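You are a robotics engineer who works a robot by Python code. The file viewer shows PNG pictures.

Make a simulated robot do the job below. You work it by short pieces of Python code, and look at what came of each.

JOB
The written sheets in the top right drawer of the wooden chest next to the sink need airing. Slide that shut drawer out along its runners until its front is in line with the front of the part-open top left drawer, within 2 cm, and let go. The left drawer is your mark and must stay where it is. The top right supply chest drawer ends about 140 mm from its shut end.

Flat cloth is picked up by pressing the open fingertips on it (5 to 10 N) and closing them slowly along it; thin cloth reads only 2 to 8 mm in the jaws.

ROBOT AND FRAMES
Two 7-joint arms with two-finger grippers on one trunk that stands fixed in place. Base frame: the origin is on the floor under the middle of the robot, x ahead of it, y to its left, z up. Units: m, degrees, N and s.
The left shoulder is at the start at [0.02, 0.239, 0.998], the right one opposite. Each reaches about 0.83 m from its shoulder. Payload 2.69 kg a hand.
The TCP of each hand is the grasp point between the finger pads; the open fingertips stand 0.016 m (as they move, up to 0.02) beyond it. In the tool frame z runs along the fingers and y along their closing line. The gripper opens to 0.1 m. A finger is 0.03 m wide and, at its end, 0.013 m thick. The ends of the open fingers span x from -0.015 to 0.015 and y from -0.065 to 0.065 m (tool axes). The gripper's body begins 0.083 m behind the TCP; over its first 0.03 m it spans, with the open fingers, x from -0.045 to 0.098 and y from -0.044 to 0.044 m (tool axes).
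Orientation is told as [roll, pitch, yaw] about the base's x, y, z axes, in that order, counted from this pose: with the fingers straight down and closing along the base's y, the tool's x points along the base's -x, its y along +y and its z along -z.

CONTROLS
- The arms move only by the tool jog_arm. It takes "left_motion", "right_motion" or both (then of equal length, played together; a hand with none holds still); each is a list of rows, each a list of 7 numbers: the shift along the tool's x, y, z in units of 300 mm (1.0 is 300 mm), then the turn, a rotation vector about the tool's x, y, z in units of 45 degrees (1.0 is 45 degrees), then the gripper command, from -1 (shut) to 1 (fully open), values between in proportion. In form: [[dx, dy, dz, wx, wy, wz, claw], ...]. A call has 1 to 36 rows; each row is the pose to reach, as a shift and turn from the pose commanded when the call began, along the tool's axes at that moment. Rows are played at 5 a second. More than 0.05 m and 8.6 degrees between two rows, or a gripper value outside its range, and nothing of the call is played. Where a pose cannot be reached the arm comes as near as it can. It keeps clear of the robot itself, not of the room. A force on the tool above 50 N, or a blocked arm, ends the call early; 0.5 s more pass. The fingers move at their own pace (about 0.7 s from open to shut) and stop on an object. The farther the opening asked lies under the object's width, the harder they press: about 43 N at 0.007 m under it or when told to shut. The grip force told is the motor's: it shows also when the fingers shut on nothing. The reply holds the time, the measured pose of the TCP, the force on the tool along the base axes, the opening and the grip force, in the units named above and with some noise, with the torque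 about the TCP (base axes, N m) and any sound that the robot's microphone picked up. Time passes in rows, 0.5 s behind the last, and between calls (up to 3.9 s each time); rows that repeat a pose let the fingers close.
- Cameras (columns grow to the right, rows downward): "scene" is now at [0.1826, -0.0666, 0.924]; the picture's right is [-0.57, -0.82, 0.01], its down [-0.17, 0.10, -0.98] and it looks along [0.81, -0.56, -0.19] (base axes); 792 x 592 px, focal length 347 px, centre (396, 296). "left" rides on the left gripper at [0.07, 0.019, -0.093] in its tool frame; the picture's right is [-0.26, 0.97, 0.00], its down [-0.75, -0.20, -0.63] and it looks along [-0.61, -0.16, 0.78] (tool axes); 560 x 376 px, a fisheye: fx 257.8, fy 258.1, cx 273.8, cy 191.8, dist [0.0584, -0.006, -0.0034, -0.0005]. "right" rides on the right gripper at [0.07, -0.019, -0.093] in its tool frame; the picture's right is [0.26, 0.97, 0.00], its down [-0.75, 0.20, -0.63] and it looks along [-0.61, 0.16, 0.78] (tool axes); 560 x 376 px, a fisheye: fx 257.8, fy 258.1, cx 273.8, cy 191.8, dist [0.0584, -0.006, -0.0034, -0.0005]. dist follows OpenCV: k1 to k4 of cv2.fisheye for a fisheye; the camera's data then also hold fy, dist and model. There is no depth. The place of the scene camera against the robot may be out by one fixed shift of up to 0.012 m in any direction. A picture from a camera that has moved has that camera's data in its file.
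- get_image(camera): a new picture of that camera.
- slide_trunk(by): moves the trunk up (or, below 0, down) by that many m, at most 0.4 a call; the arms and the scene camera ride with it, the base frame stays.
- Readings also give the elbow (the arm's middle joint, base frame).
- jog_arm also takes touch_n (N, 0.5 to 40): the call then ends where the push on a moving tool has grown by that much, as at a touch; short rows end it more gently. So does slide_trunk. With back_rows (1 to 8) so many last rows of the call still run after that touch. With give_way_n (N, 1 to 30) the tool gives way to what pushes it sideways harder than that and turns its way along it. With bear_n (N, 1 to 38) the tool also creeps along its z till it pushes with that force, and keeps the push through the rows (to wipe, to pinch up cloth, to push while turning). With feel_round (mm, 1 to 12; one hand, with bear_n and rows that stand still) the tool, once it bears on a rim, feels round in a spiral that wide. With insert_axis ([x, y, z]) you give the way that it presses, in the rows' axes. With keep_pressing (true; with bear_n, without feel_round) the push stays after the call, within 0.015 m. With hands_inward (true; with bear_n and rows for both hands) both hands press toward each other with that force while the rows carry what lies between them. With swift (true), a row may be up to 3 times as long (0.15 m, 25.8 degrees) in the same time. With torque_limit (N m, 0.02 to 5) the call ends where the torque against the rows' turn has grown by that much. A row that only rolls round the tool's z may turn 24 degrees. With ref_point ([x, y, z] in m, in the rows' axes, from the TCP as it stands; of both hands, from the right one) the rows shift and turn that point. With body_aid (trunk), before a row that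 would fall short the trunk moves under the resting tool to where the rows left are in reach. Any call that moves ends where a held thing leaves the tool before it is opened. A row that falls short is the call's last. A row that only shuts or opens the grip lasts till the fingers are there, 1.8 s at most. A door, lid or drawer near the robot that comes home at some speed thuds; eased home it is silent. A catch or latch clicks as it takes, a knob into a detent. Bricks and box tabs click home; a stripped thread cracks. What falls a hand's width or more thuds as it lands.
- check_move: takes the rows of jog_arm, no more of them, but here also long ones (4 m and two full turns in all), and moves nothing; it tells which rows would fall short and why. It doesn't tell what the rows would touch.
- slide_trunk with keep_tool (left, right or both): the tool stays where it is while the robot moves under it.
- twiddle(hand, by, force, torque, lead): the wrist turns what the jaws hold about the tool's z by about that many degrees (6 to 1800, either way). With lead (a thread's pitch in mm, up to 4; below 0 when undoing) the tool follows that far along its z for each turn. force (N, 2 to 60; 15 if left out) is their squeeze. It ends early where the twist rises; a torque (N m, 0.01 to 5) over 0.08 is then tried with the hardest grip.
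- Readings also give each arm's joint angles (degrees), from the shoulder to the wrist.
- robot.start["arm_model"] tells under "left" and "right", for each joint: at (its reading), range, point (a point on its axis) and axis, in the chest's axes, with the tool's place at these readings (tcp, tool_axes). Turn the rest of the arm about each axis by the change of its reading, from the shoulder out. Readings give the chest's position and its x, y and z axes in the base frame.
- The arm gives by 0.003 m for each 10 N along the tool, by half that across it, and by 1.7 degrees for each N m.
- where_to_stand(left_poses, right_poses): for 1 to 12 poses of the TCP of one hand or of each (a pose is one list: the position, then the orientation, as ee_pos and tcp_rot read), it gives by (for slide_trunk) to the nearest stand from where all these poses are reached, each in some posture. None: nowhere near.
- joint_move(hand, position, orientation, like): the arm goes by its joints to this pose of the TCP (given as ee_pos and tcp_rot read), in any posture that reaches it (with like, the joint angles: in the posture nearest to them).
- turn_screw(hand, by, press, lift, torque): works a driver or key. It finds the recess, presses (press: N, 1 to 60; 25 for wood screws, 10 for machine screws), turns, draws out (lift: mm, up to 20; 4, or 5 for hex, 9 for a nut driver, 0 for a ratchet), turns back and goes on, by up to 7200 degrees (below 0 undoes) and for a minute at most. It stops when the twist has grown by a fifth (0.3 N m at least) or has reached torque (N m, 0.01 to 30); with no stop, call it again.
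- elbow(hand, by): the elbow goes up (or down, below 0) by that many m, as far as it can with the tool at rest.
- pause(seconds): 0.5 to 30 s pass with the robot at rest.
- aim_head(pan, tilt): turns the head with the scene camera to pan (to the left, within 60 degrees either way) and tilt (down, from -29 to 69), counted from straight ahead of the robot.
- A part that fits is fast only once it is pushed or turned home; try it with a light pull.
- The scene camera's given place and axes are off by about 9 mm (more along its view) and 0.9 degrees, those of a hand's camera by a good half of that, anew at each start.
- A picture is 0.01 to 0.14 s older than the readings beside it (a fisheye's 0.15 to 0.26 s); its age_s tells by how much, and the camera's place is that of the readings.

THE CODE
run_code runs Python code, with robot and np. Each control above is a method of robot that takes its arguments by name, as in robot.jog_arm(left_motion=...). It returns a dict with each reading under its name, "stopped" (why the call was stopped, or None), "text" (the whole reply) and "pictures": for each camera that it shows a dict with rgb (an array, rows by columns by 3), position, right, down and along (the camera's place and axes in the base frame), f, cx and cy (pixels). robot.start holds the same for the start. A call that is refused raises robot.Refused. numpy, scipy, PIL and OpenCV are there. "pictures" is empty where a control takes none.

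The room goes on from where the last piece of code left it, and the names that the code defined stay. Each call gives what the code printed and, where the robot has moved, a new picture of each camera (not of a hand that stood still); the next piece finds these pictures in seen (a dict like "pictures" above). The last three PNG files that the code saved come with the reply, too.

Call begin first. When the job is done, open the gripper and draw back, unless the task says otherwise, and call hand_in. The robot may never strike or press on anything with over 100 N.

Request:
begin()

```text
The code runs in /workdir/runs/start0.
t: 0.0
left_ee_pos: [0.358, -0.0689, 0.9286]
left_tcp_rot: [0.1, 0.1, 0.0]
left_ft_force: [0.2, -0.9, -0.9]
left_wrist_torque: [-0.02, 0.01, 0.01]
left_grip_width: 0.0999
left_grip_force: 0.1
left_joint angles: [119.8, 3.1, 83.7, 94.3, 118.5, 83.9, -91.9]
left_elbow: [0.3021, 0.2262, 1.1564]
right_ee_pos: [0.2996, -0.3801, 0.942]
right_tcp_rot: [0.1, 0.6, 0.0]
right_ft_force: [-0.8, -0.2, 0.4]
right_wrist_torque: [-0.02, 0.02, 0.01]
right_grip_width: 0.1
right_grip_force: 0.0
right_joint angles: [171.9, -6.9, -34.4, 126.2, 13.5, -51.5, -42.1]
right_elbow: [0.0873, -0.217, 1.3125]
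trunk travel left (down, up): [-0.225, 0.465]
chest position: [0.0176, -0.0001, 0.9982]
chest axes: [[0.9999, 0.0001, -0.0172], [-0.0001, 1.0, 0.0], [0.0172, 0.0, 0.9999]]
head pan, tilt: [-34.5, 10.4]
at 0 s; pictures: scene, right, left
```

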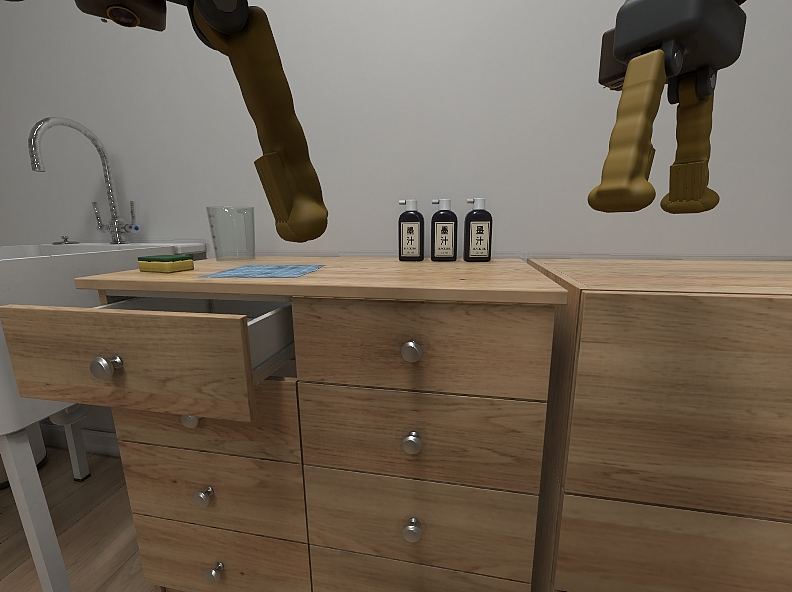

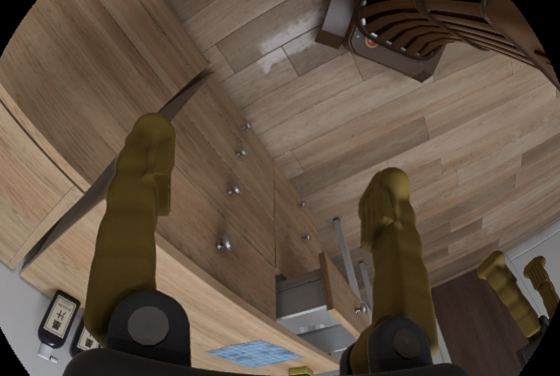

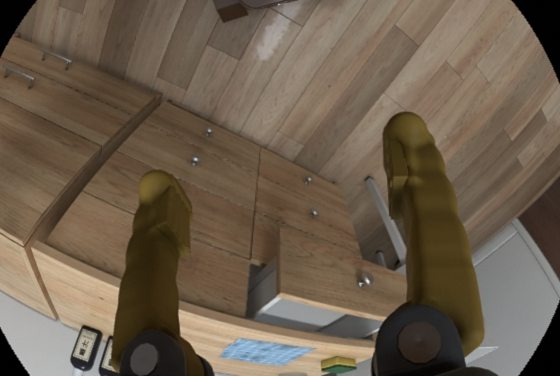

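```python
from PIL import Image
import cv2
S=robot.start
print(S.keys())
for k,p in S['pictures'].items():
    print(k,{a:(b if a!='rgb' else b.shape) for a,b in p.items()})
def save(p,name,box=None,sc=2):
    im=Image.fromarray(np.asarray(p['rgb']).astype(np.uint8))
    if box: im=im.crop(box)
    im=im.resize((int(im.width*sc),int(im.height*sc)),Image.LANCZOS)
    im.save(name)
save(S['pictures']['scene'],'s.png',sc=2)
save(S['pictures']['left'],'l.png',sc=2.5)
save(S['pictures']['right'],'r.png',sc=2.5)
print(S['arm_model'])
```

```text
dict_keys(['stopped', 'text', 't', 'left_ee_pos', 'left_tcp_rot', 'left_ft_force', 'left_wrist_torque', 'left_grip_width', 'left_grip_force', 'left_joint angles', 'left_elbow', 'right_ee_pos', 'right_tcp_rot', 'right_ft_force', 'right_wrist_torque', 'right_grip_width', 'right_grip_force', 'right_joint angles', 'right_elbow', 'trunk travel left (down, up)', 'chest position', 'chest axes', 'head pan, tilt', 'pictures', 'arm_model'])
scene {'position': array([ 0.1826, -0.0666,  0.924 ]), 'right': array([-0.5665, -0.824 ,  0.0097]), 'down': array([-0.1652,  0.102 , -0.981 ]), 'along': array([ 0.8073, -0.5573, -0.194 ]), 'f': 347.0, 'cx': 396.0, 'cy': 296.0, 'age_s': 0.115, 'rgb': (592, 792, 3)}
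right {'position': array([ 0.2299, -0.3989,  1.0346]), 'right': array([-0.2592,  0.9658,  0.0033]), 'down': array([0.7578, 0.2012, 0.6208]), 'along': array([ 0.5989,  0.1635, -0.7839]), 'f': 257.8, 'cx': 273.8, 'cy': 191.8, 'fy': 258.1, 'dist': array([ 0.0584, -0.006 , -0.0034, -0.0005]), 'model': 'fisheye', 'age_s': 0.242, 'rgb': (376, 560, 3)}
left {'position': array([ 0.2899, -0.0508,  1.0199]), 'right': array([0.2563, 0.9666, 0.0016]), 'down': array([ 0.7502, -0.2   ,  0.6303]), 'along': array([ 0.6096, -0.1604, -0.7763]), 'f': 257.8, 'cx': 273.8, 'cy': 191.8, 'fy': 258.1, 'dist': array([ 0.0584, -0.006 , -0.0034, -0.0005]), 'model': 'fisheye', 'age_s': 0.232, 'rgb': (376, 560, 3)}
{'left': {'at': [119.77, 3.07, 83.66, 94.31, 118.51, 83.94, -91.91], 'range': [[-66.0, 170.0], [-23.0, 147.0], [-147.0, 147.0], [2.0, 144.0], [-164.0, 164.0], [-115.0, 115.0], [-172.0, 172.0]], 'point': [[0.0028, 0.1698, 0.0005], [0.0028, 0.2389, 0.0004], [0.0858, 0.244, 0.0498], [0.2825, 0.2268, 0.1631], [0.3116, 0.1315, 0.1679], [0.3192, -0.0696, 0.1465], [0.321, -0.0695, 0.0915]], 'axis': [[0.0, -1.0, 0.0], [-0.5114, 0.0, 0.8593], [-0.8581, -0.0535, -0.5107], [0.5032, 0.1103, -0.8571], [-0.0374, 0.9937, 0.1059], [0.9988, 0.034, 0.0339], [-0.0339, -0.0015, 0.9994]], 'slides': [False, False, False, False, False, False, False], 'tcp': [0.3261, -0.0693, -0.0584], 'tool_axes': [[-0.9994, -0.0006, -0.0339], [-0.0007, 1.0, 0.0014], [0.0339, 0.0015, -0.9994]]}, 'right': {'at': [171.91, -6.88, -34.44, 126.21, 13.46, -51.47, -42.13], 'range': [[-66.0, 170.0], [-23.0, 147.0], [-147.0, 147.0], [2.0, 144.0], [-164.0, 164.0], [-115.0, 115.0], [-172.0, 172.0]], 'point': [[0.0028, -0.1697, 0.0005], [0.0028, -0.2388, 0.0005], [0.0147, -0.2272, 0.0958], [0.0669, -0.2168, 0.3171], [0.1409, -0.2736, 0.2819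], [0.2612, -0.3796, 0.1584], [0.2625, -0.3795, 0.1034]], 'axis': [[0.0, -1.0, 0.0], [0.9923, 0.0, -0.1238], [0.1229, 0.1198, 0.9852], [0.549, 0.8187, -0.168], [0.5945, -0.5238, -0.6101], [-0.6707, -0.7415, -0.0169], [0.0234, 0.0016, -0.9997]], 'slides': [False, False, False, False, False, False, False], 'tcp': [0.266, -0.3793, -0.0465], 'tool_axes': [[-0.9997, 0.0001, -0.0234], [0.0001, 1.0, 0.0016], [0.0234, 0.0016, -0.9997]]}}
at 0 s; pictures: s.png, l.png, r.png
```

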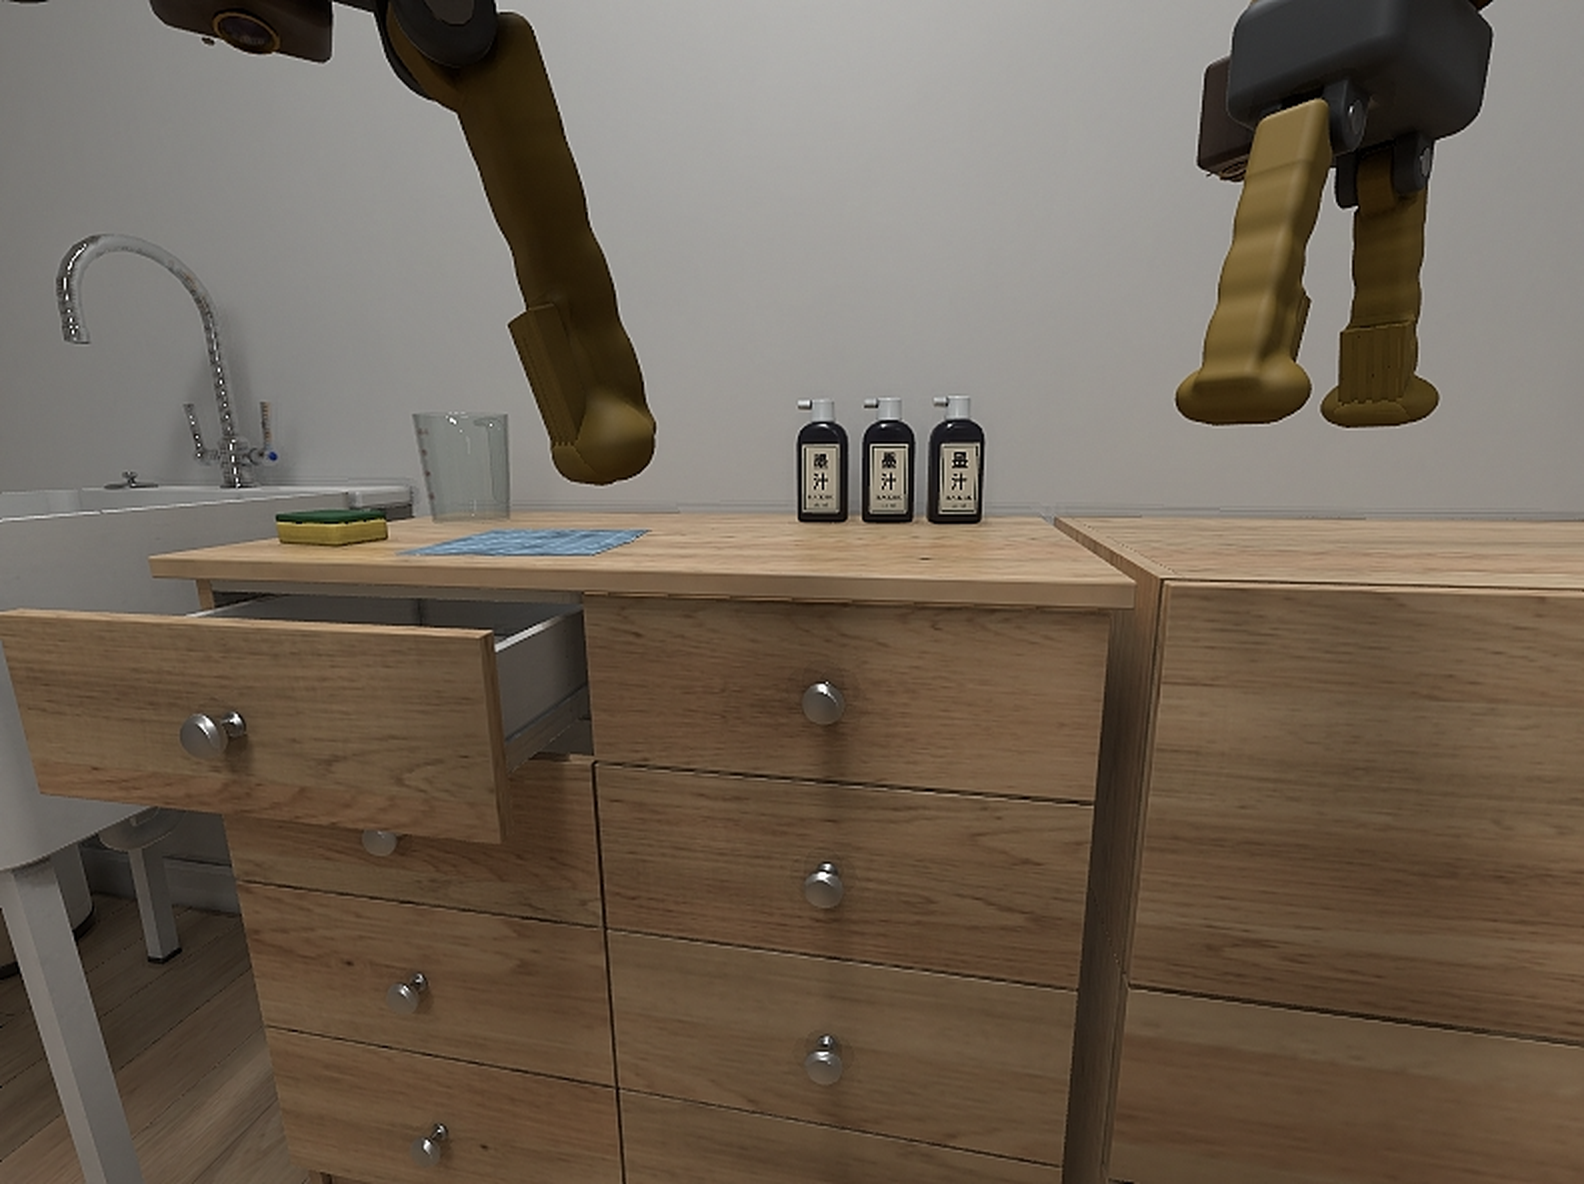

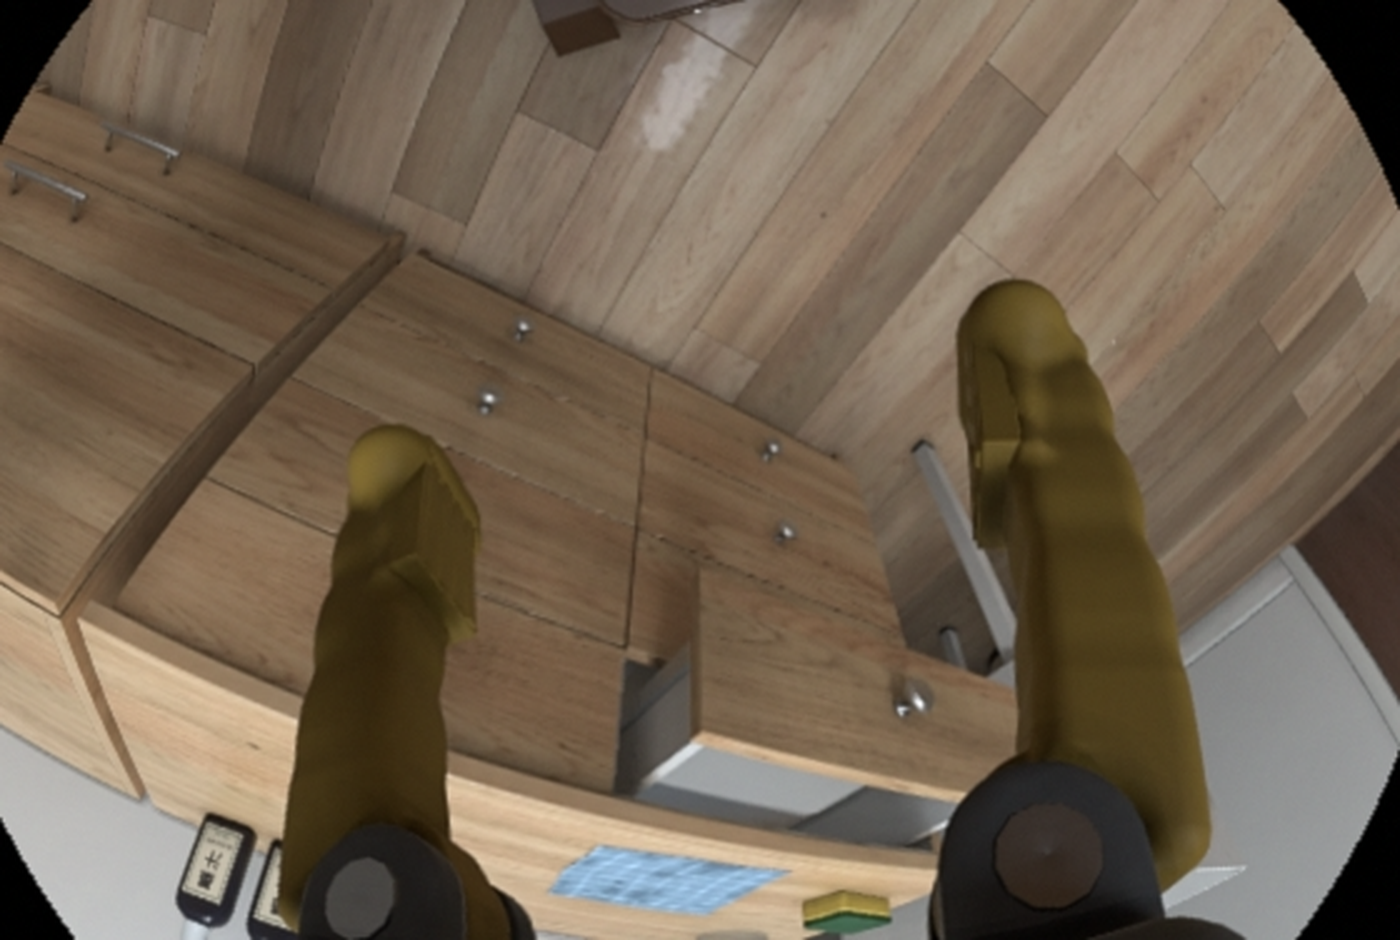

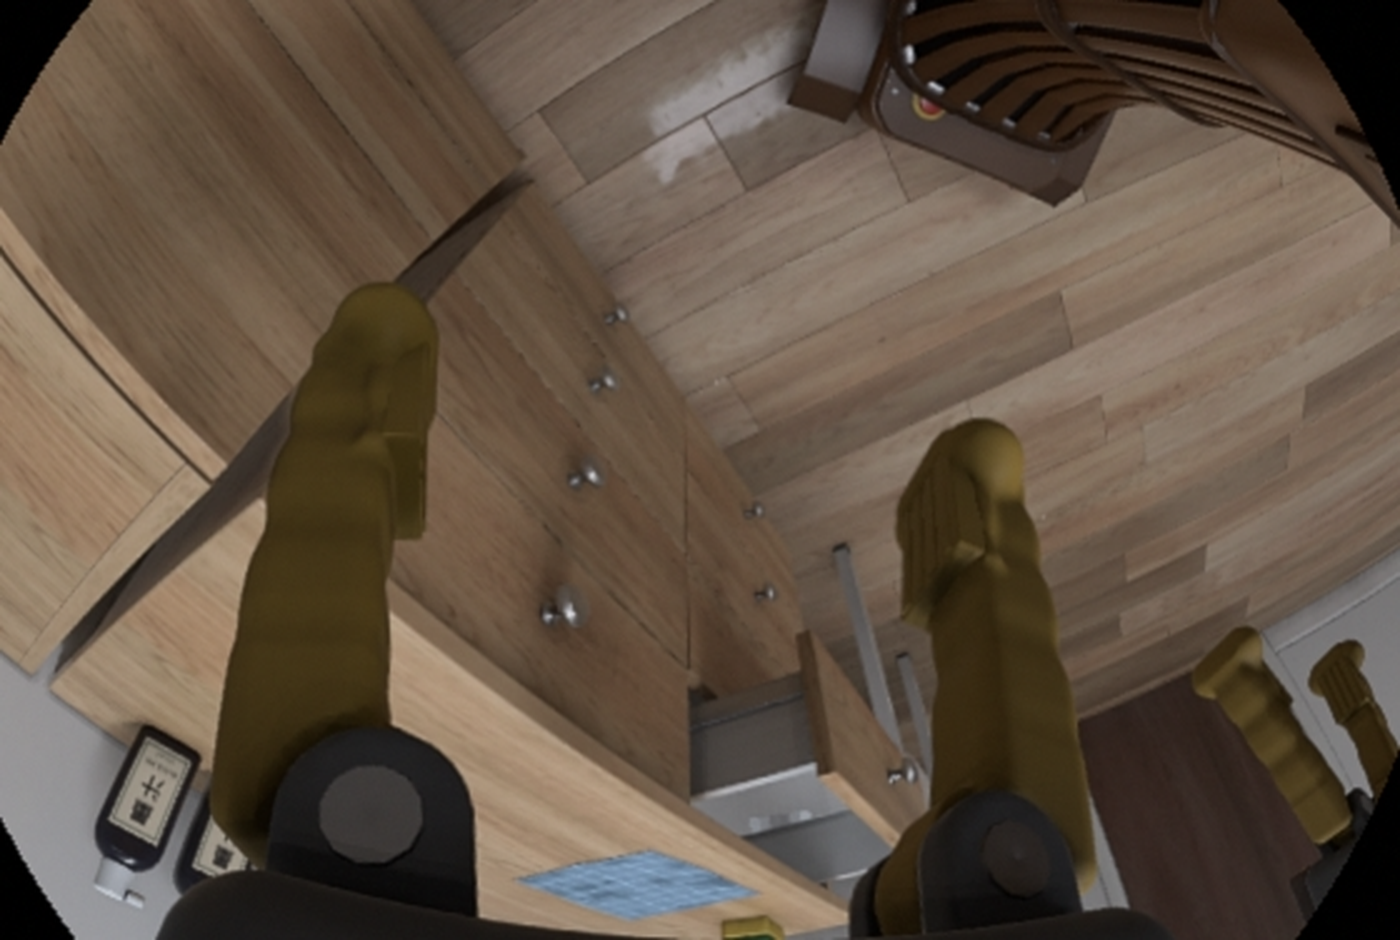

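```python
from scipy.spatial.transform import Rotation as Rot
def ray(p,u,v):
    if p.get('model')=='fisheye':
        K=np.array([[p['f'],0,p['cx']],[0,p['fy'],p['cy']],[0,0,1.]])
        xd=(u-p['cx'])/p['f']; yd=(v-p['cy'])/p['fy']; td=np.hypot(xd,yd); k=p['dist']; t=td
        for i in range(30):
            t=td/(1+k[0]*t**2+k[1]*t**4+k[2]*t**6+k[3]*t**8)
        c=np.array([np.sin(t)*xd/td,np.sin(t)*yd/td,np.cos(t)])
    else:
        c=np.array([(u-p['cx'])/p['f'],(v-p['cy'])/p['f'],1.])
    d=c[0]*np.array(p['right'])+c[1]*np.array(p['down'])+c[2]*np.array(p['along'])
    return np.array(p['position']),d/np.linalg.norm(d)
def proj(p,X):
    d=np.array(X)-p['position']; c=np.array([d@p['right'],d@p['down'],d@p['along']])
    if p.get('model')=='fisheye':
        r=np.hypot(c[0],c[1]); t=np.arctan2(r,c[2]); k=p['dist']
        td=t*(1+k[0]*t**2+k[1]*t**4+k[2]*t**6+k[3]*t**8)
        return np.array([p['cx']+p['f']*td*c[0]/r,p['cy']+p['fy']*td*c[1]/r])
    return np.array([p['cx']+p['f']*c[0]/c[2],p['cy']+p['f']*c[1]/c[2]])
def tri(rs):
    A=np.zeros((3,3));b=np.zeros(3)
    for o,d in rs:
        M=np.eye(3)-np.outer(d,d);A+=M;b+=M@o
    X=np.linalg.solve(A,b)
    return X,[round(float(np.linalg.norm(np.cross(X-o,d))),4) for o,d in rs]
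P=S['pictures']
def R_(cam,u,v,P=P):
    sc=2 if cam=='scene' else 2.5
    return ray(P[cam],u/sc-0.5+0.5/sc*0,v/sc-0.5)
pts={
 'knobTR':[('scene',823,704),('right',568,608)],
 'knobR2':[('scene',824,889),('right',590,476)],
 'knobR3':[('scene',824,1066),('right',606,381),('left',488,399)],
 'knobTL':[('scene',202,735),('right',909,771),('left',917,696)],
 'knobL3':[('scene',403,996),('right',768,593),('left',786,532)],
 'knobL4':[('scene',426,1150),('right',757,510),('left',772,449)],
 'TLfront top right':[('scene',484,632),('right',833,772),('left',702,733)],
 'TLfront bot right':[('scene',500,842),('right',808,632),('left',700,570)],
 'TRfront bot left':[('scene',596,762),('right',689,668),('left',627,647)],
 'cross2':[('scene',606,927),('right',687,553),('left',637,527)],
 'top right corner':[('scene',1135,585),('left',80,618)],
}
for k,v in pts.items():
    X,e=tri([R_(*a) for a in v]); print(k,X.round(4),e)
```

```text
knobTR [ 0.6025 -0.3874  0.7285] [0.001, 0.001]
knobR2 [ 0.6022 -0.3892  0.5662] [0.0024, 0.0024]
knobR3 [ 0.6118 -0.3909  0.3749] [0.0098, 0.0019, 0.0091]
knobTL [0.8131 0.0203 0.7215] [0.0039, 0.0034, 0.005]
knobL3 [ 0.9159 -0.082   0.3764] [0.0095, 0.0025, 0.0097]
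knobL4 [ 0.913  -0.084   0.1855] [0.0124, 0.0026, 0.0126]
TLfront top right [ 0.6812 -0.1493  0.7992] [0.0067, 0.0047, 0.0064]
TLfront bot right [ 0.6863 -0.1491  0.6409] [0.0062, 0.0018, 0.0064]
TRfront bot left [ 0.7727 -0.2478  0.6431] [0.0094, 0.0033, 0.0098]
cross2 [ 0.7733 -0.2488  0.4711] [0.0107, 0.0032, 0.0114]
top right corner [ 0.4462 -0.5319  0.8321] [0.0088, 0.0088]
at 0 s; pictures: none, as the robot has not moved
```

```python
R0=np.diag([-1.,1,-1])
def rpy2R(r): return Rot.from_euler('xyz',r,degrees=True).as_matrix()@R0
def R2rpy(R): return Rot.from_matrix(R@R0.T).as_euler('xyz',degrees=True)
# check with camera data
for h,off in (('left',[0.07,0.019,-0.093]),('right',[0.07,-0.019,-0.093])):
    print(np.array(S[h+'_ee_pos'])+rpy2R(S[h+'_tcp_rot'])@off, P[h]['position'])
# vanishing-line estimate of front direction from scene picture (horizontal lines)
def hdir(cam,a,b,P=P):
    n=np.cross(R_(cam,*a,P=P)[1],R_(cam,*b,P=P)[1]); d=np.cross(n,[0,0,1]); d/=np.linalg.norm(d)
    return np.degrees(np.arctan2(d[1],d[0]))%180
print(hdir('scene',(598,762),(1093,803)),hdir('scene',(238,880),(1078,991)),hdir('scene',(268,1027),(1060,1165)))
print(hdir('left',(420,255),(835,458)),hdir('left',(208,480),(627,647)),hdir('left',(290,378),(637,527)))
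print(hdir('right',(437,425),(689,668)),hdir('right',(390,612),(845,925)))
def toolR(az,tilt,roll):
    # fingers along azimuth az, tilted down by tilt, roll about z (0: camera below)
    return Rot.from_euler('z',az,degrees=True).as_matrix()@Rot.from_euler('y',-90+tilt,degrees=True).as_matrix()@R0@Rot.from_euler('z',roll,degrees=True).as_matrix()
K=np.array([0.6025,-0.3874,0.7285]); n=np.array([-0.707,0.707,0])
for tilt in (0,15,30):
  for roll in (0,90,180,-90):
    R=toolR(-45,tilt,roll)
    poses=[list(K+n*s)+list(R2rpy(R)) for s in (0,0.07,0.14,0.22)]
    try:
        r=robot.where_to_stand(right_poses=poses); print(tilt,roll,r['text'])
    except Exception as e: print(tilt,roll,e)
```

```text
[ 0.28816248 -0.05006234  1.02175505] [ 0.2899 -0.0508  1.0199]
[ 0.23057737 -0.39926229  1.03569462] [ 0.2299 -0.3989  1.0346]
46.2918091978811 45.52527165291739 45.434794313767085
45.09884294658434 45.37213868635749 45.25884547677592
47.38034193421956 43.76923216985409
solution.py:74: UserWarning: Gimbal lock detected. Setting third angle to zero since it is not possible to uniquely determine all angles.
0 0 by: -0.1
0 90 by: 0.1
0 180 by: -0.1
0 -90 by: None
15 0 by: 0.0
15 90 by: 0.0
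15 180 by: 0.0
15 -90 by: None
30 0 by: 0.0
30 90 by: 0.0
30 180 by: 0.0
30 -90 by: None
at 0 s; pictures: scene
```

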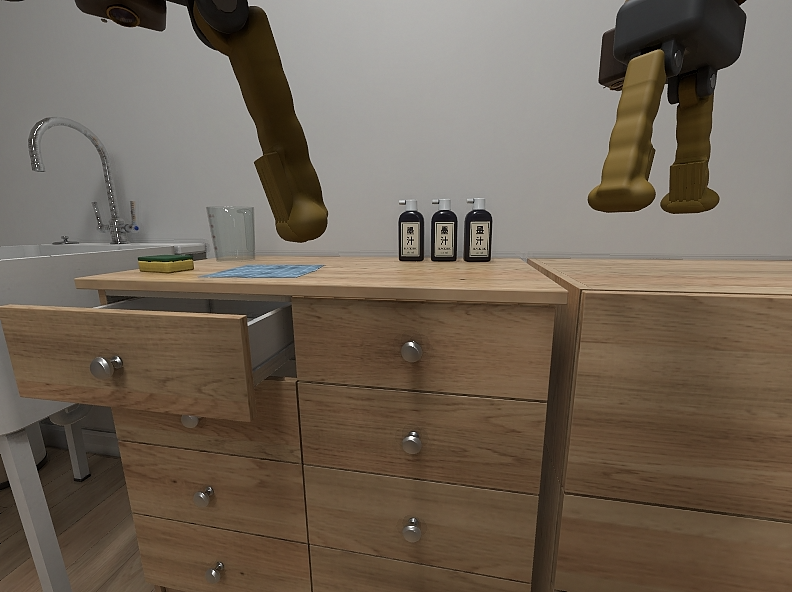

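```python
import warnings; warnings.filterwarnings('ignore')
last=dict(S)
def upd(r):
    for k,v in r.items():
        if k!='pictures': last[k]=v
    return r
def pose(h): return np.array(last[h+'_ee_pos']),rpy2R(last[h+'_tcp_rot'])
def rows_to(h,p,R,g,step=0.025,astep=5,hold=0,frm=None):
    p0,Rr=pose(h) if frm is None else frm
    if R is None: R=Rr
    dp=Rr.T@(np.array(p)-p0); w=np.degrees(Rot.from_matrix(Rr.T@R).as_rotvec())
    N=int(max(1,np.ceil(np.linalg.norm(dp)/step),np.ceil(np.linalg.norm(w)/astep)))
    rows=[list(map(float,list(dp*i/N/0.3)+list(w*i/N/45)+[g])) for i in range(1,N+1)]
    return rows+[rows[-1]]*hold
def brief(r,h):
    print('t',r['t'],'stopped',r['stopped'],h,r[h+'_ee_pos'],r[h+'_tcp_rot'],'F',r[h+'_ft_force'],'T',r[h+'_wrist_torque'],'w',r[h+'_grip_width'],r[h+'_grip_force'],'q',r[h+'_joint angles'],'elb',r[h+'_elbow'])
def chk(h,p,R,g=1,**k):
    r=robot.check_move(**{h+'_motion':rows_to(h,p,R,g,**k)}); print(r['text']); return r
def go(h,p,R,g=1,step=0.025,astep=5,hold=0,**k):
    r=upd(robot.jog_arm(**{h+'_motion':rows_to(h,p,R,g,step,astep,hold)},**k)); brief(r,h); return r
az=45.3
u=np.array([np.cos(np.radians(az)),np.sin(np.radians(az)),0]); n=np.array([-u[1],u[0],0])
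pl=[0.55,0.0,1.0]; Rl=rpy2R([0,0,-30])
chk('left',pl,Rl)
```

```text
every row is in reach
at 0 s; pictures: scene
```

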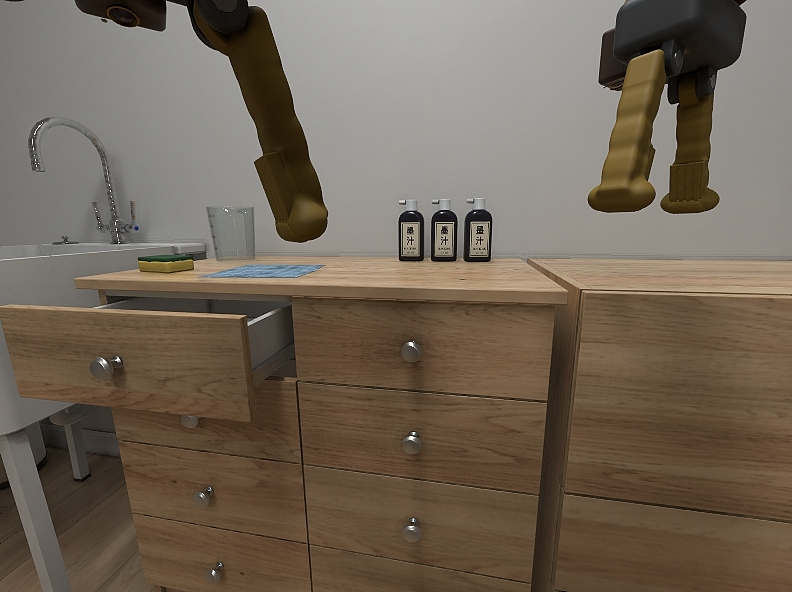

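```python
r=go('left',pl,Rl,hold=2)
print(r['pictures'].keys())
robot.pause(seconds=0.5)
A={c:robot.get_image(camera=c)['pictures'][c] for c in ('left','scene','right')}
save(A['left'],'l.png',sc=2.5)
```

```text
t 3.1 stopped None left [0.5499, -0.0002, 1.0002] [-0.1, 0.4, -30.1] F [-0.2, -0.4, 1.0] T [0.01, -0.03, 0.02] w 0.0999 0.2 q [115.0, -4.3, 84.4, 39.8, 111.5, 103.9, -164.6] elb [0.3091, 0.1851, 1.1322]
dict_keys([])
at 4 s; pictures: scene, left, l.png
```

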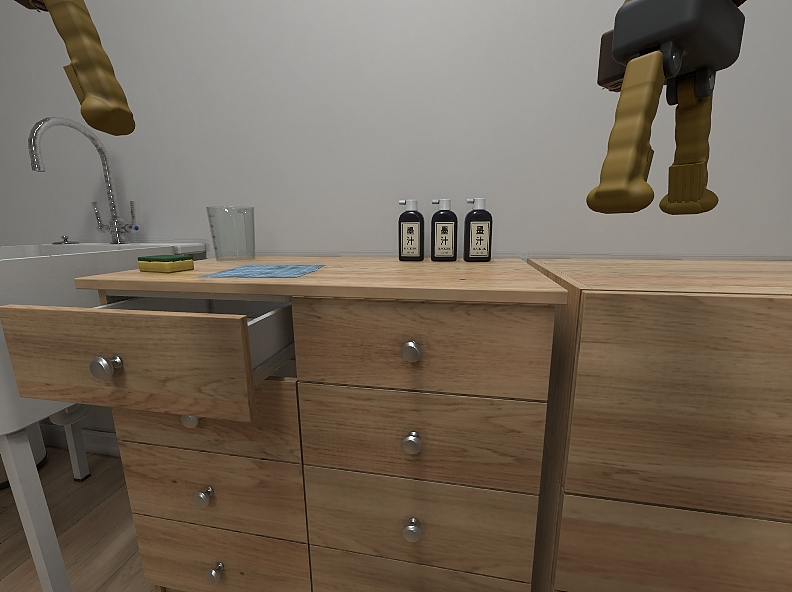

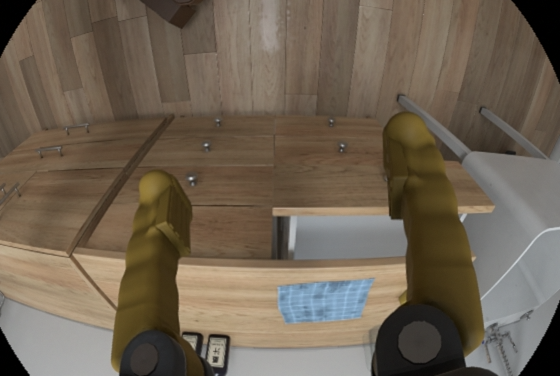

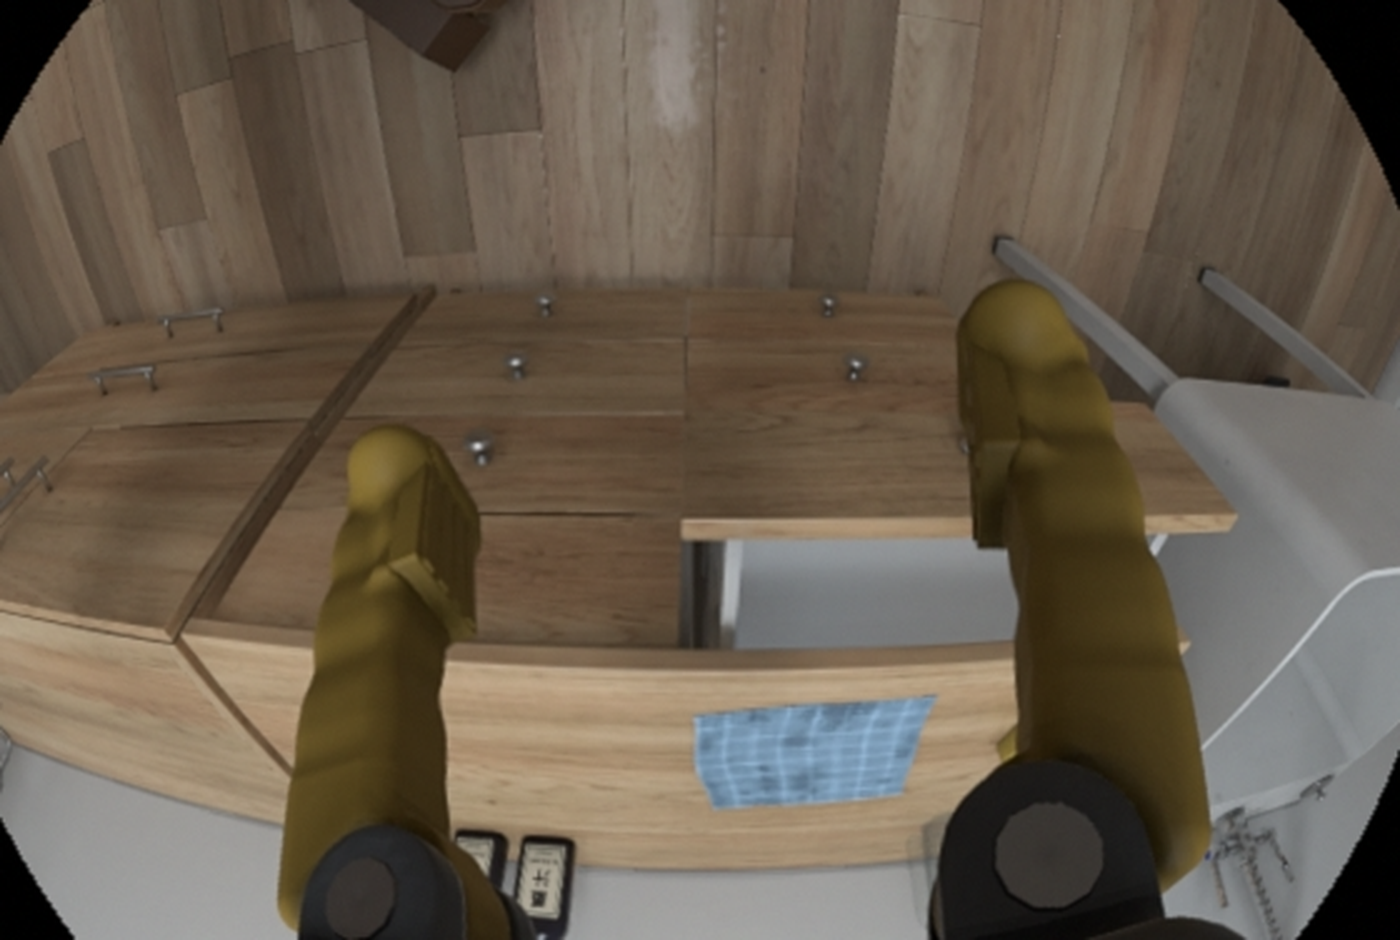

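```python
upd(robot.pause(seconds=0.5))
for tilt in (10,15,20):
    Rg=toolR(az-90,tilt,0)
    pre=K+n*0.15+np.array([0,0,0.15*np.tan(np.radians(tilt))])
    print(tilt,pre); chk('right',pre,Rg)
print(last['text'])
```

```text
10 [ 0.49588008 -0.28189079  0.75494905]
every row is in reach
15 [ 0.49588008 -0.28189079  0.76869238]
every row is in reach
20 [ 0.49588008 -0.28189079  0.78309554]
every row is in reach
t: 4.1
left_ee_pos: [0.5489, 0.0005, 1.0009]
left_tcp_rot: [-0.1, 0.4, -30.1]
left_ft_force: [0.2, 0.7, -0.2]
left_mean force: [-0.12, -0.02, 0.53]
left_wrist_torque: [0.03, 0.03, -0.05]
left_grip_width: 0.0999
left_grip_force: 0.1
left_joint angles: [115.1, -4.2, 84.4, 40.2, 111.5, 103.8, -164.3]
left_elbow: [0.3121, 0.187, 1.1299]
right_ee_pos: [0.2989, -0.3787, 0.9412]
right_tcp_rot: [0.1, 0.7, 0.0]
right_ft_force: [0.2, 0.7, 0.5]
right_mean force: [-0.02, -0.01, 0.16]
right_wrist_torque: [0.0, 0.01, -0.01]
right_grip_width: 0.1
right_grip_force: 0.1
right_joint angles: [171.8, -6.9, -34.3, 126.2, 13.5, -51.4, -42.1]
right_elbow: [0.091, -0.2165, 1.3131]
trunk travel left (down, up): [-0.225, 0.465]
chest position: [0.0177, -0.0001, 0.9982]
chest axes: [[0.9999, 0.0, -0.0173], [0.0, 1.0, 0.0], [0.0173, 0.0, 0.9999]]
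head pan, tilt: [-34.5, 10.4]
at 4 s; pictures: scene
```

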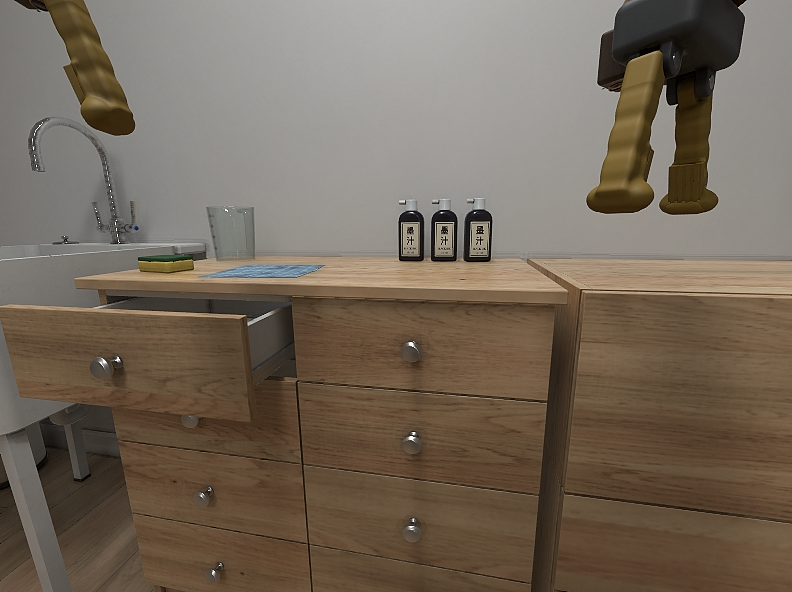

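```python
tilt=15
Rg=toolR(az-90,tilt,0)
pre=K+n*0.15+np.array([0,0,0.15*np.tan(np.radians(tilt))])
r=go('right',pre,Rg,astep=4,hold=2)
upd(robot.pause(seconds=0.5))
B={c:robot.get_image(camera=c)['pictures'][c] for c in ('left','scene','right')}
save(B['right'],'r.png',sc=2.5)
```

```text
t 9.9 stopped None right [0.4952, -0.2823, 0.7699] [-0.1, -74.9, -44.4] F [-0.8, 0.3, 0.4] T [0.02, -0.04, -0.03] w 0.1 0.1 q [118.6, -9.7, 11.4, 117.2, 59.0, 79.6, -3.1] elb [0.3139, -0.1763, 1.1249]
at 10 s; pictures: scene, right, r.png
```

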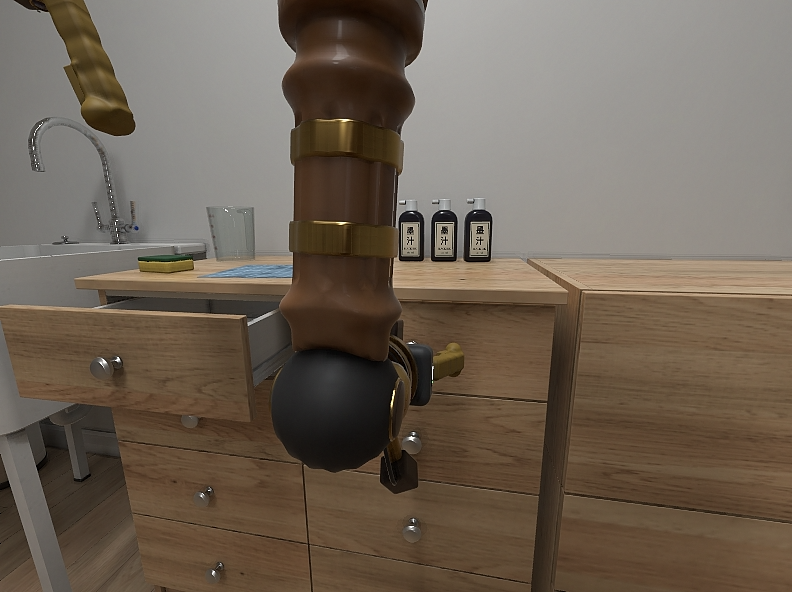

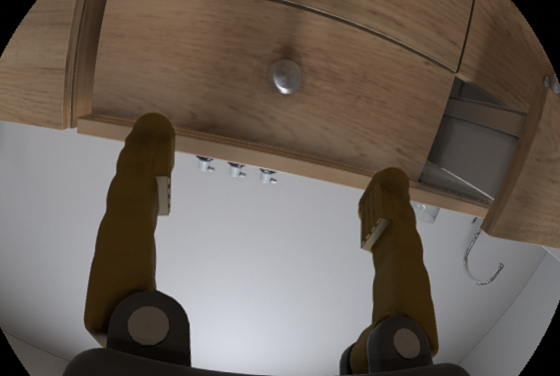

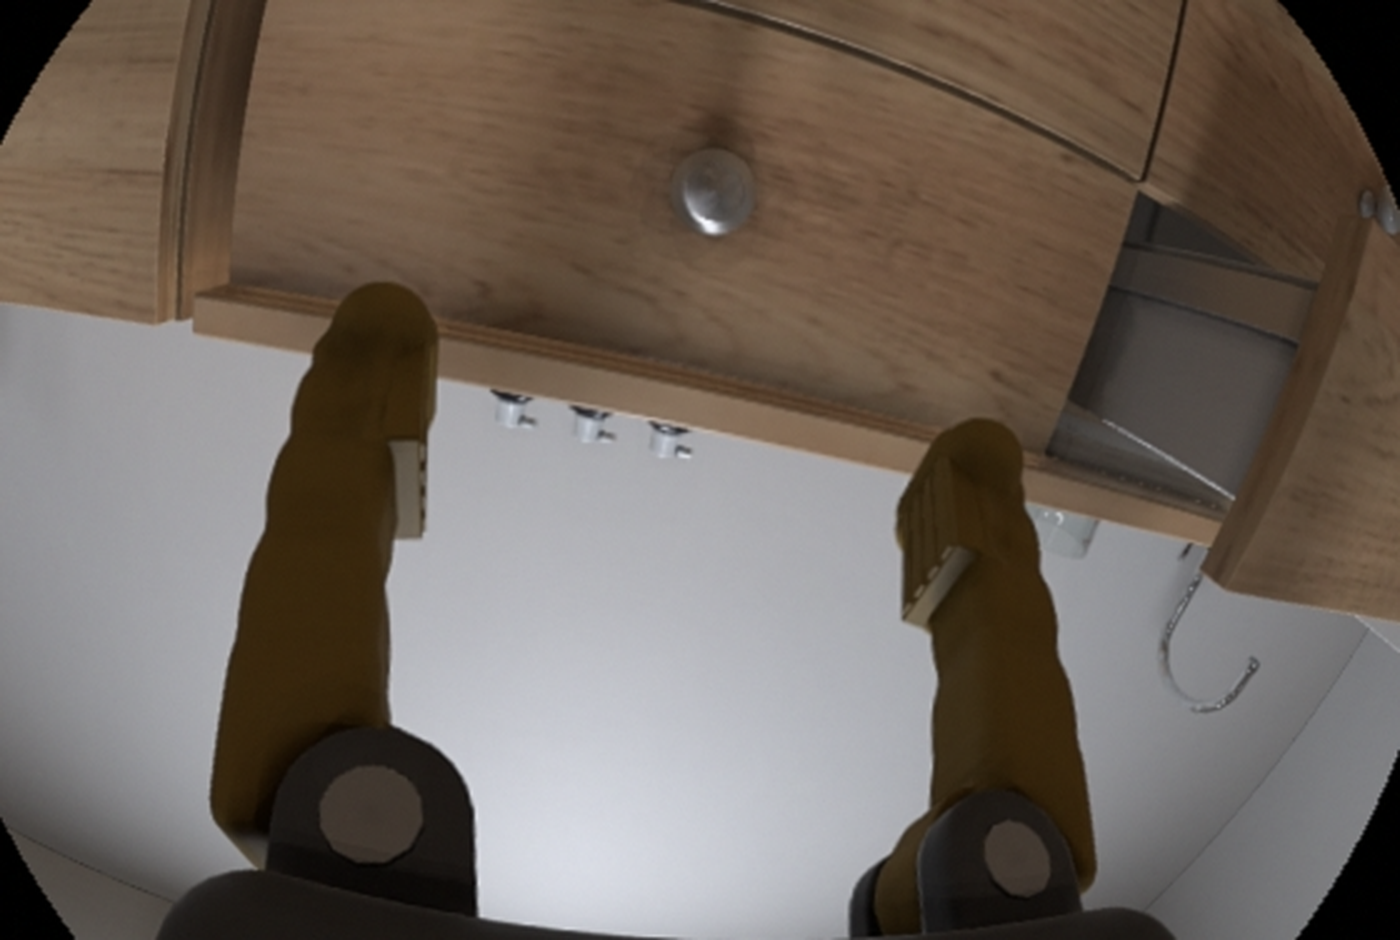

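```python
def R2(Pk,cam,u_,v_):
    sc=2 if cam=='scene' else 2.5
    return ray(Pk[cam],u_/sc-0.5,v_/sc-0.5)
def loc(X): return np.array([(X-K)@u,(X-K)@n,X[2]]).round(4)
pts={
 'knobTR(r,r)':[(P,'right',568,608),(B,'right',713,192)],
 'knobTR all':[(P,'right',568,608),(B,'right',713,192),(P,'scene',823,704)],
 'TRbotleft(r,r)':[(P,'right',689,668),(B,'right',1139,182)],
 'TRbotleft all':[(P,'right',689,668),(B,'right',1139,182),(P,'left',627,647),(A,'left',683,515),(P,'scene',596,762)],
 'TLtopright(r,r)':[(P,'right',833,772),(B,'right',1224,589)],
 'TLtopright all':[(P,'right',833,772),(B,'right',1224,589),(P,'left',702,733),(A,'left',683,520),(P,'scene',484,632)],
 'TLtopright ll':[(P,'left',702,733),(A,'left',683,520)],
 'TLbotright(r,r)':[(P,'right',808,632),(B,'right',1368,222)],
 'knobR2':[(P,'right',590,476),(A,'left',479,446),(P,'scene',824,889)],
 'knobR3':[(P,'right',606,381),(A,'left',516,364),(P,'left',488,399),(P,'scene',824,1066)],
 'knobL3':[(P,'right',768,593),(A,'left',857,364),(P,'left',786,532),(P,'scene',403,996)],
}
for k,v in pts.items():
    X,e=tri([R2(*a) for a in v]); print(k,X.round(4),loc(X),e)
save(P['right'],'a.png',box=(200,220,250,270),sc=14)
save(P['scene'],'b.png',box=(70,340,140,400),sc=12)
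```

```text
knobTR(r,r) [ 0.6154 -0.3881  0.7154] [ 0.0086 -0.0096  0.7154] [0.0012, 0.0012]
knobTR all [ 0.6128 -0.3899  0.7196] [ 0.0055 -0.0091  0.7196] [0.0025, 0.0054, 0.0068]
TRbotleft(r,r) [ 0.7752 -0.2496  0.6352] [ 0.2194 -0.0258  0.6352] [0.0028, 0.0028]
TRbotleft all [ 0.7852 -0.2492  0.6336] [ 0.2268 -0.0327  0.6336] [0.0048, 0.0044, 0.0064, 0.0057, 0.0136]
TLtopright(r,r) [ 0.6883 -0.1474  0.7901] [0.2309 0.1079 0.7901] [0.0015, 0.0015]
TLtopright all [ 0.6901 -0.148   0.7936] [0.2318 0.1061 0.7936] [0.0042, 0.0036, 0.0032, 0.0038, 0.0111]
TLtopright ll [ 0.6887 -0.1437  0.7949] [0.2339 0.1101 0.7949] [0.0009, 0.0009]
TLbotright(r,r) [ 0.6886 -0.1497  0.6357] [0.2295 0.106  0.6357] [0.002, 0.002]
knobR2 [ 0.6146 -0.39    0.5518] [ 0.0066 -0.0104  0.5518] [0.0025, 0.0081, 0.0096]
knobR3 [ 0.617  -0.3915  0.3655] [ 0.0072 -0.0132  0.3655] [0.0023, 0.0076, 0.0051, 0.0136]
knobL3 [ 0.9301 -0.078   0.3638] [ 0.4503 -0.0152  0.3638] [0.0039, 0.0071, 0.005, 0.0141]
at 10 s; pictures: a.png, b.png
```

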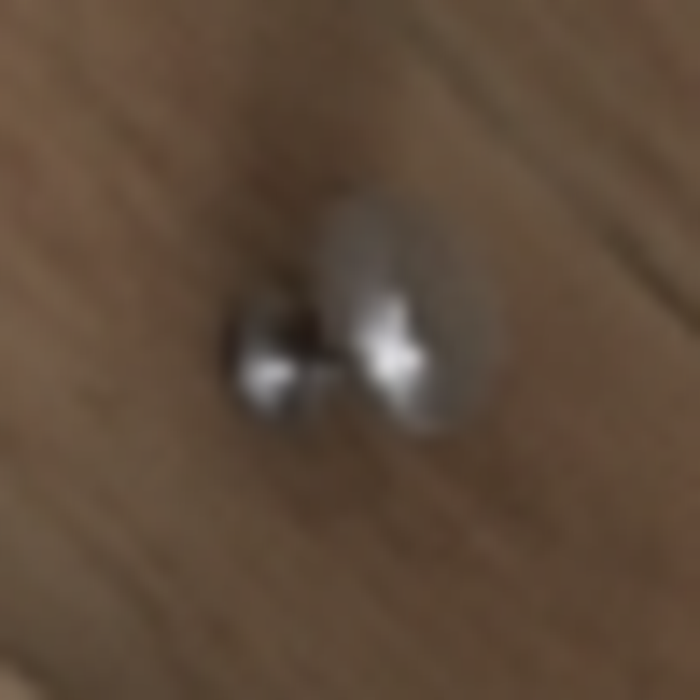

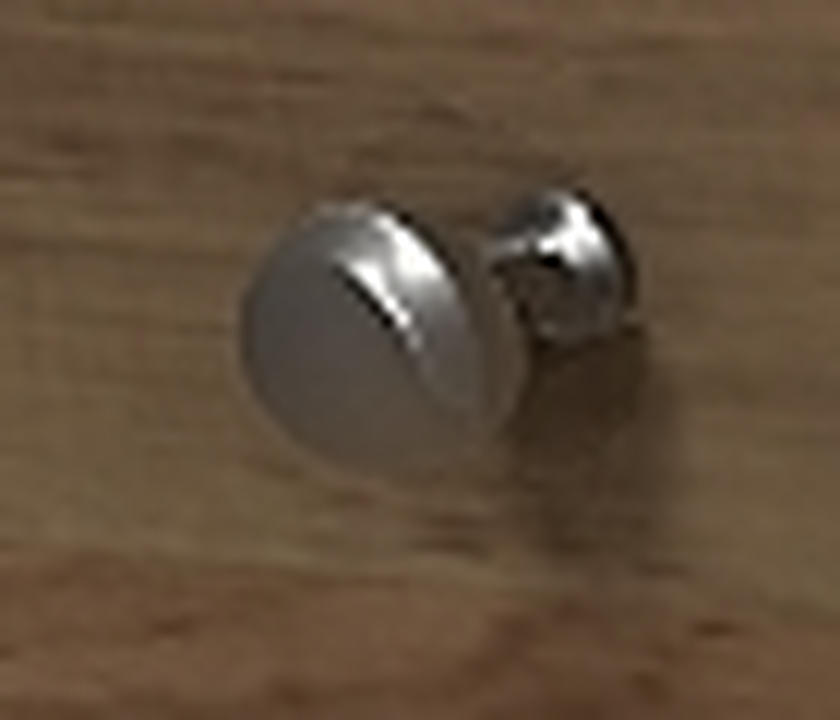

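```python
K2=np.array([0.6145,-0.3885,0.716])
a=Rg[:,2]
r=go('right',K2-a*0.055,Rg,g=0.4,step=0.015,hold=3)
upd(robot.pause(seconds=0.5))
C={c:robot.get_image(camera=c)['pictures'][c] for c in ('left','scene','right')}
save(C['right'],'r.png',sc=2.5);save(C['left'],'l.png',sc=2.5)
print(proj(C['right'],K2)*2.5+1.25)
```

```text
t 12.7 stopped None right [0.5769, -0.3505, 0.7286] [0.0, -75.4, -45.0] F [-0.2, 0.4, 0.4] T [-0.02, -0.02, 0.0] w 0.0701 0.0 q [108.7, -2.8, 2.3, 97.0, 51.2, 69.4, -9.5] elb [0.334, -0.2218, 1.0726]
[684.34233133 345.60447121]
at 13 s; pictures: scene, right, r.png, l.png
```

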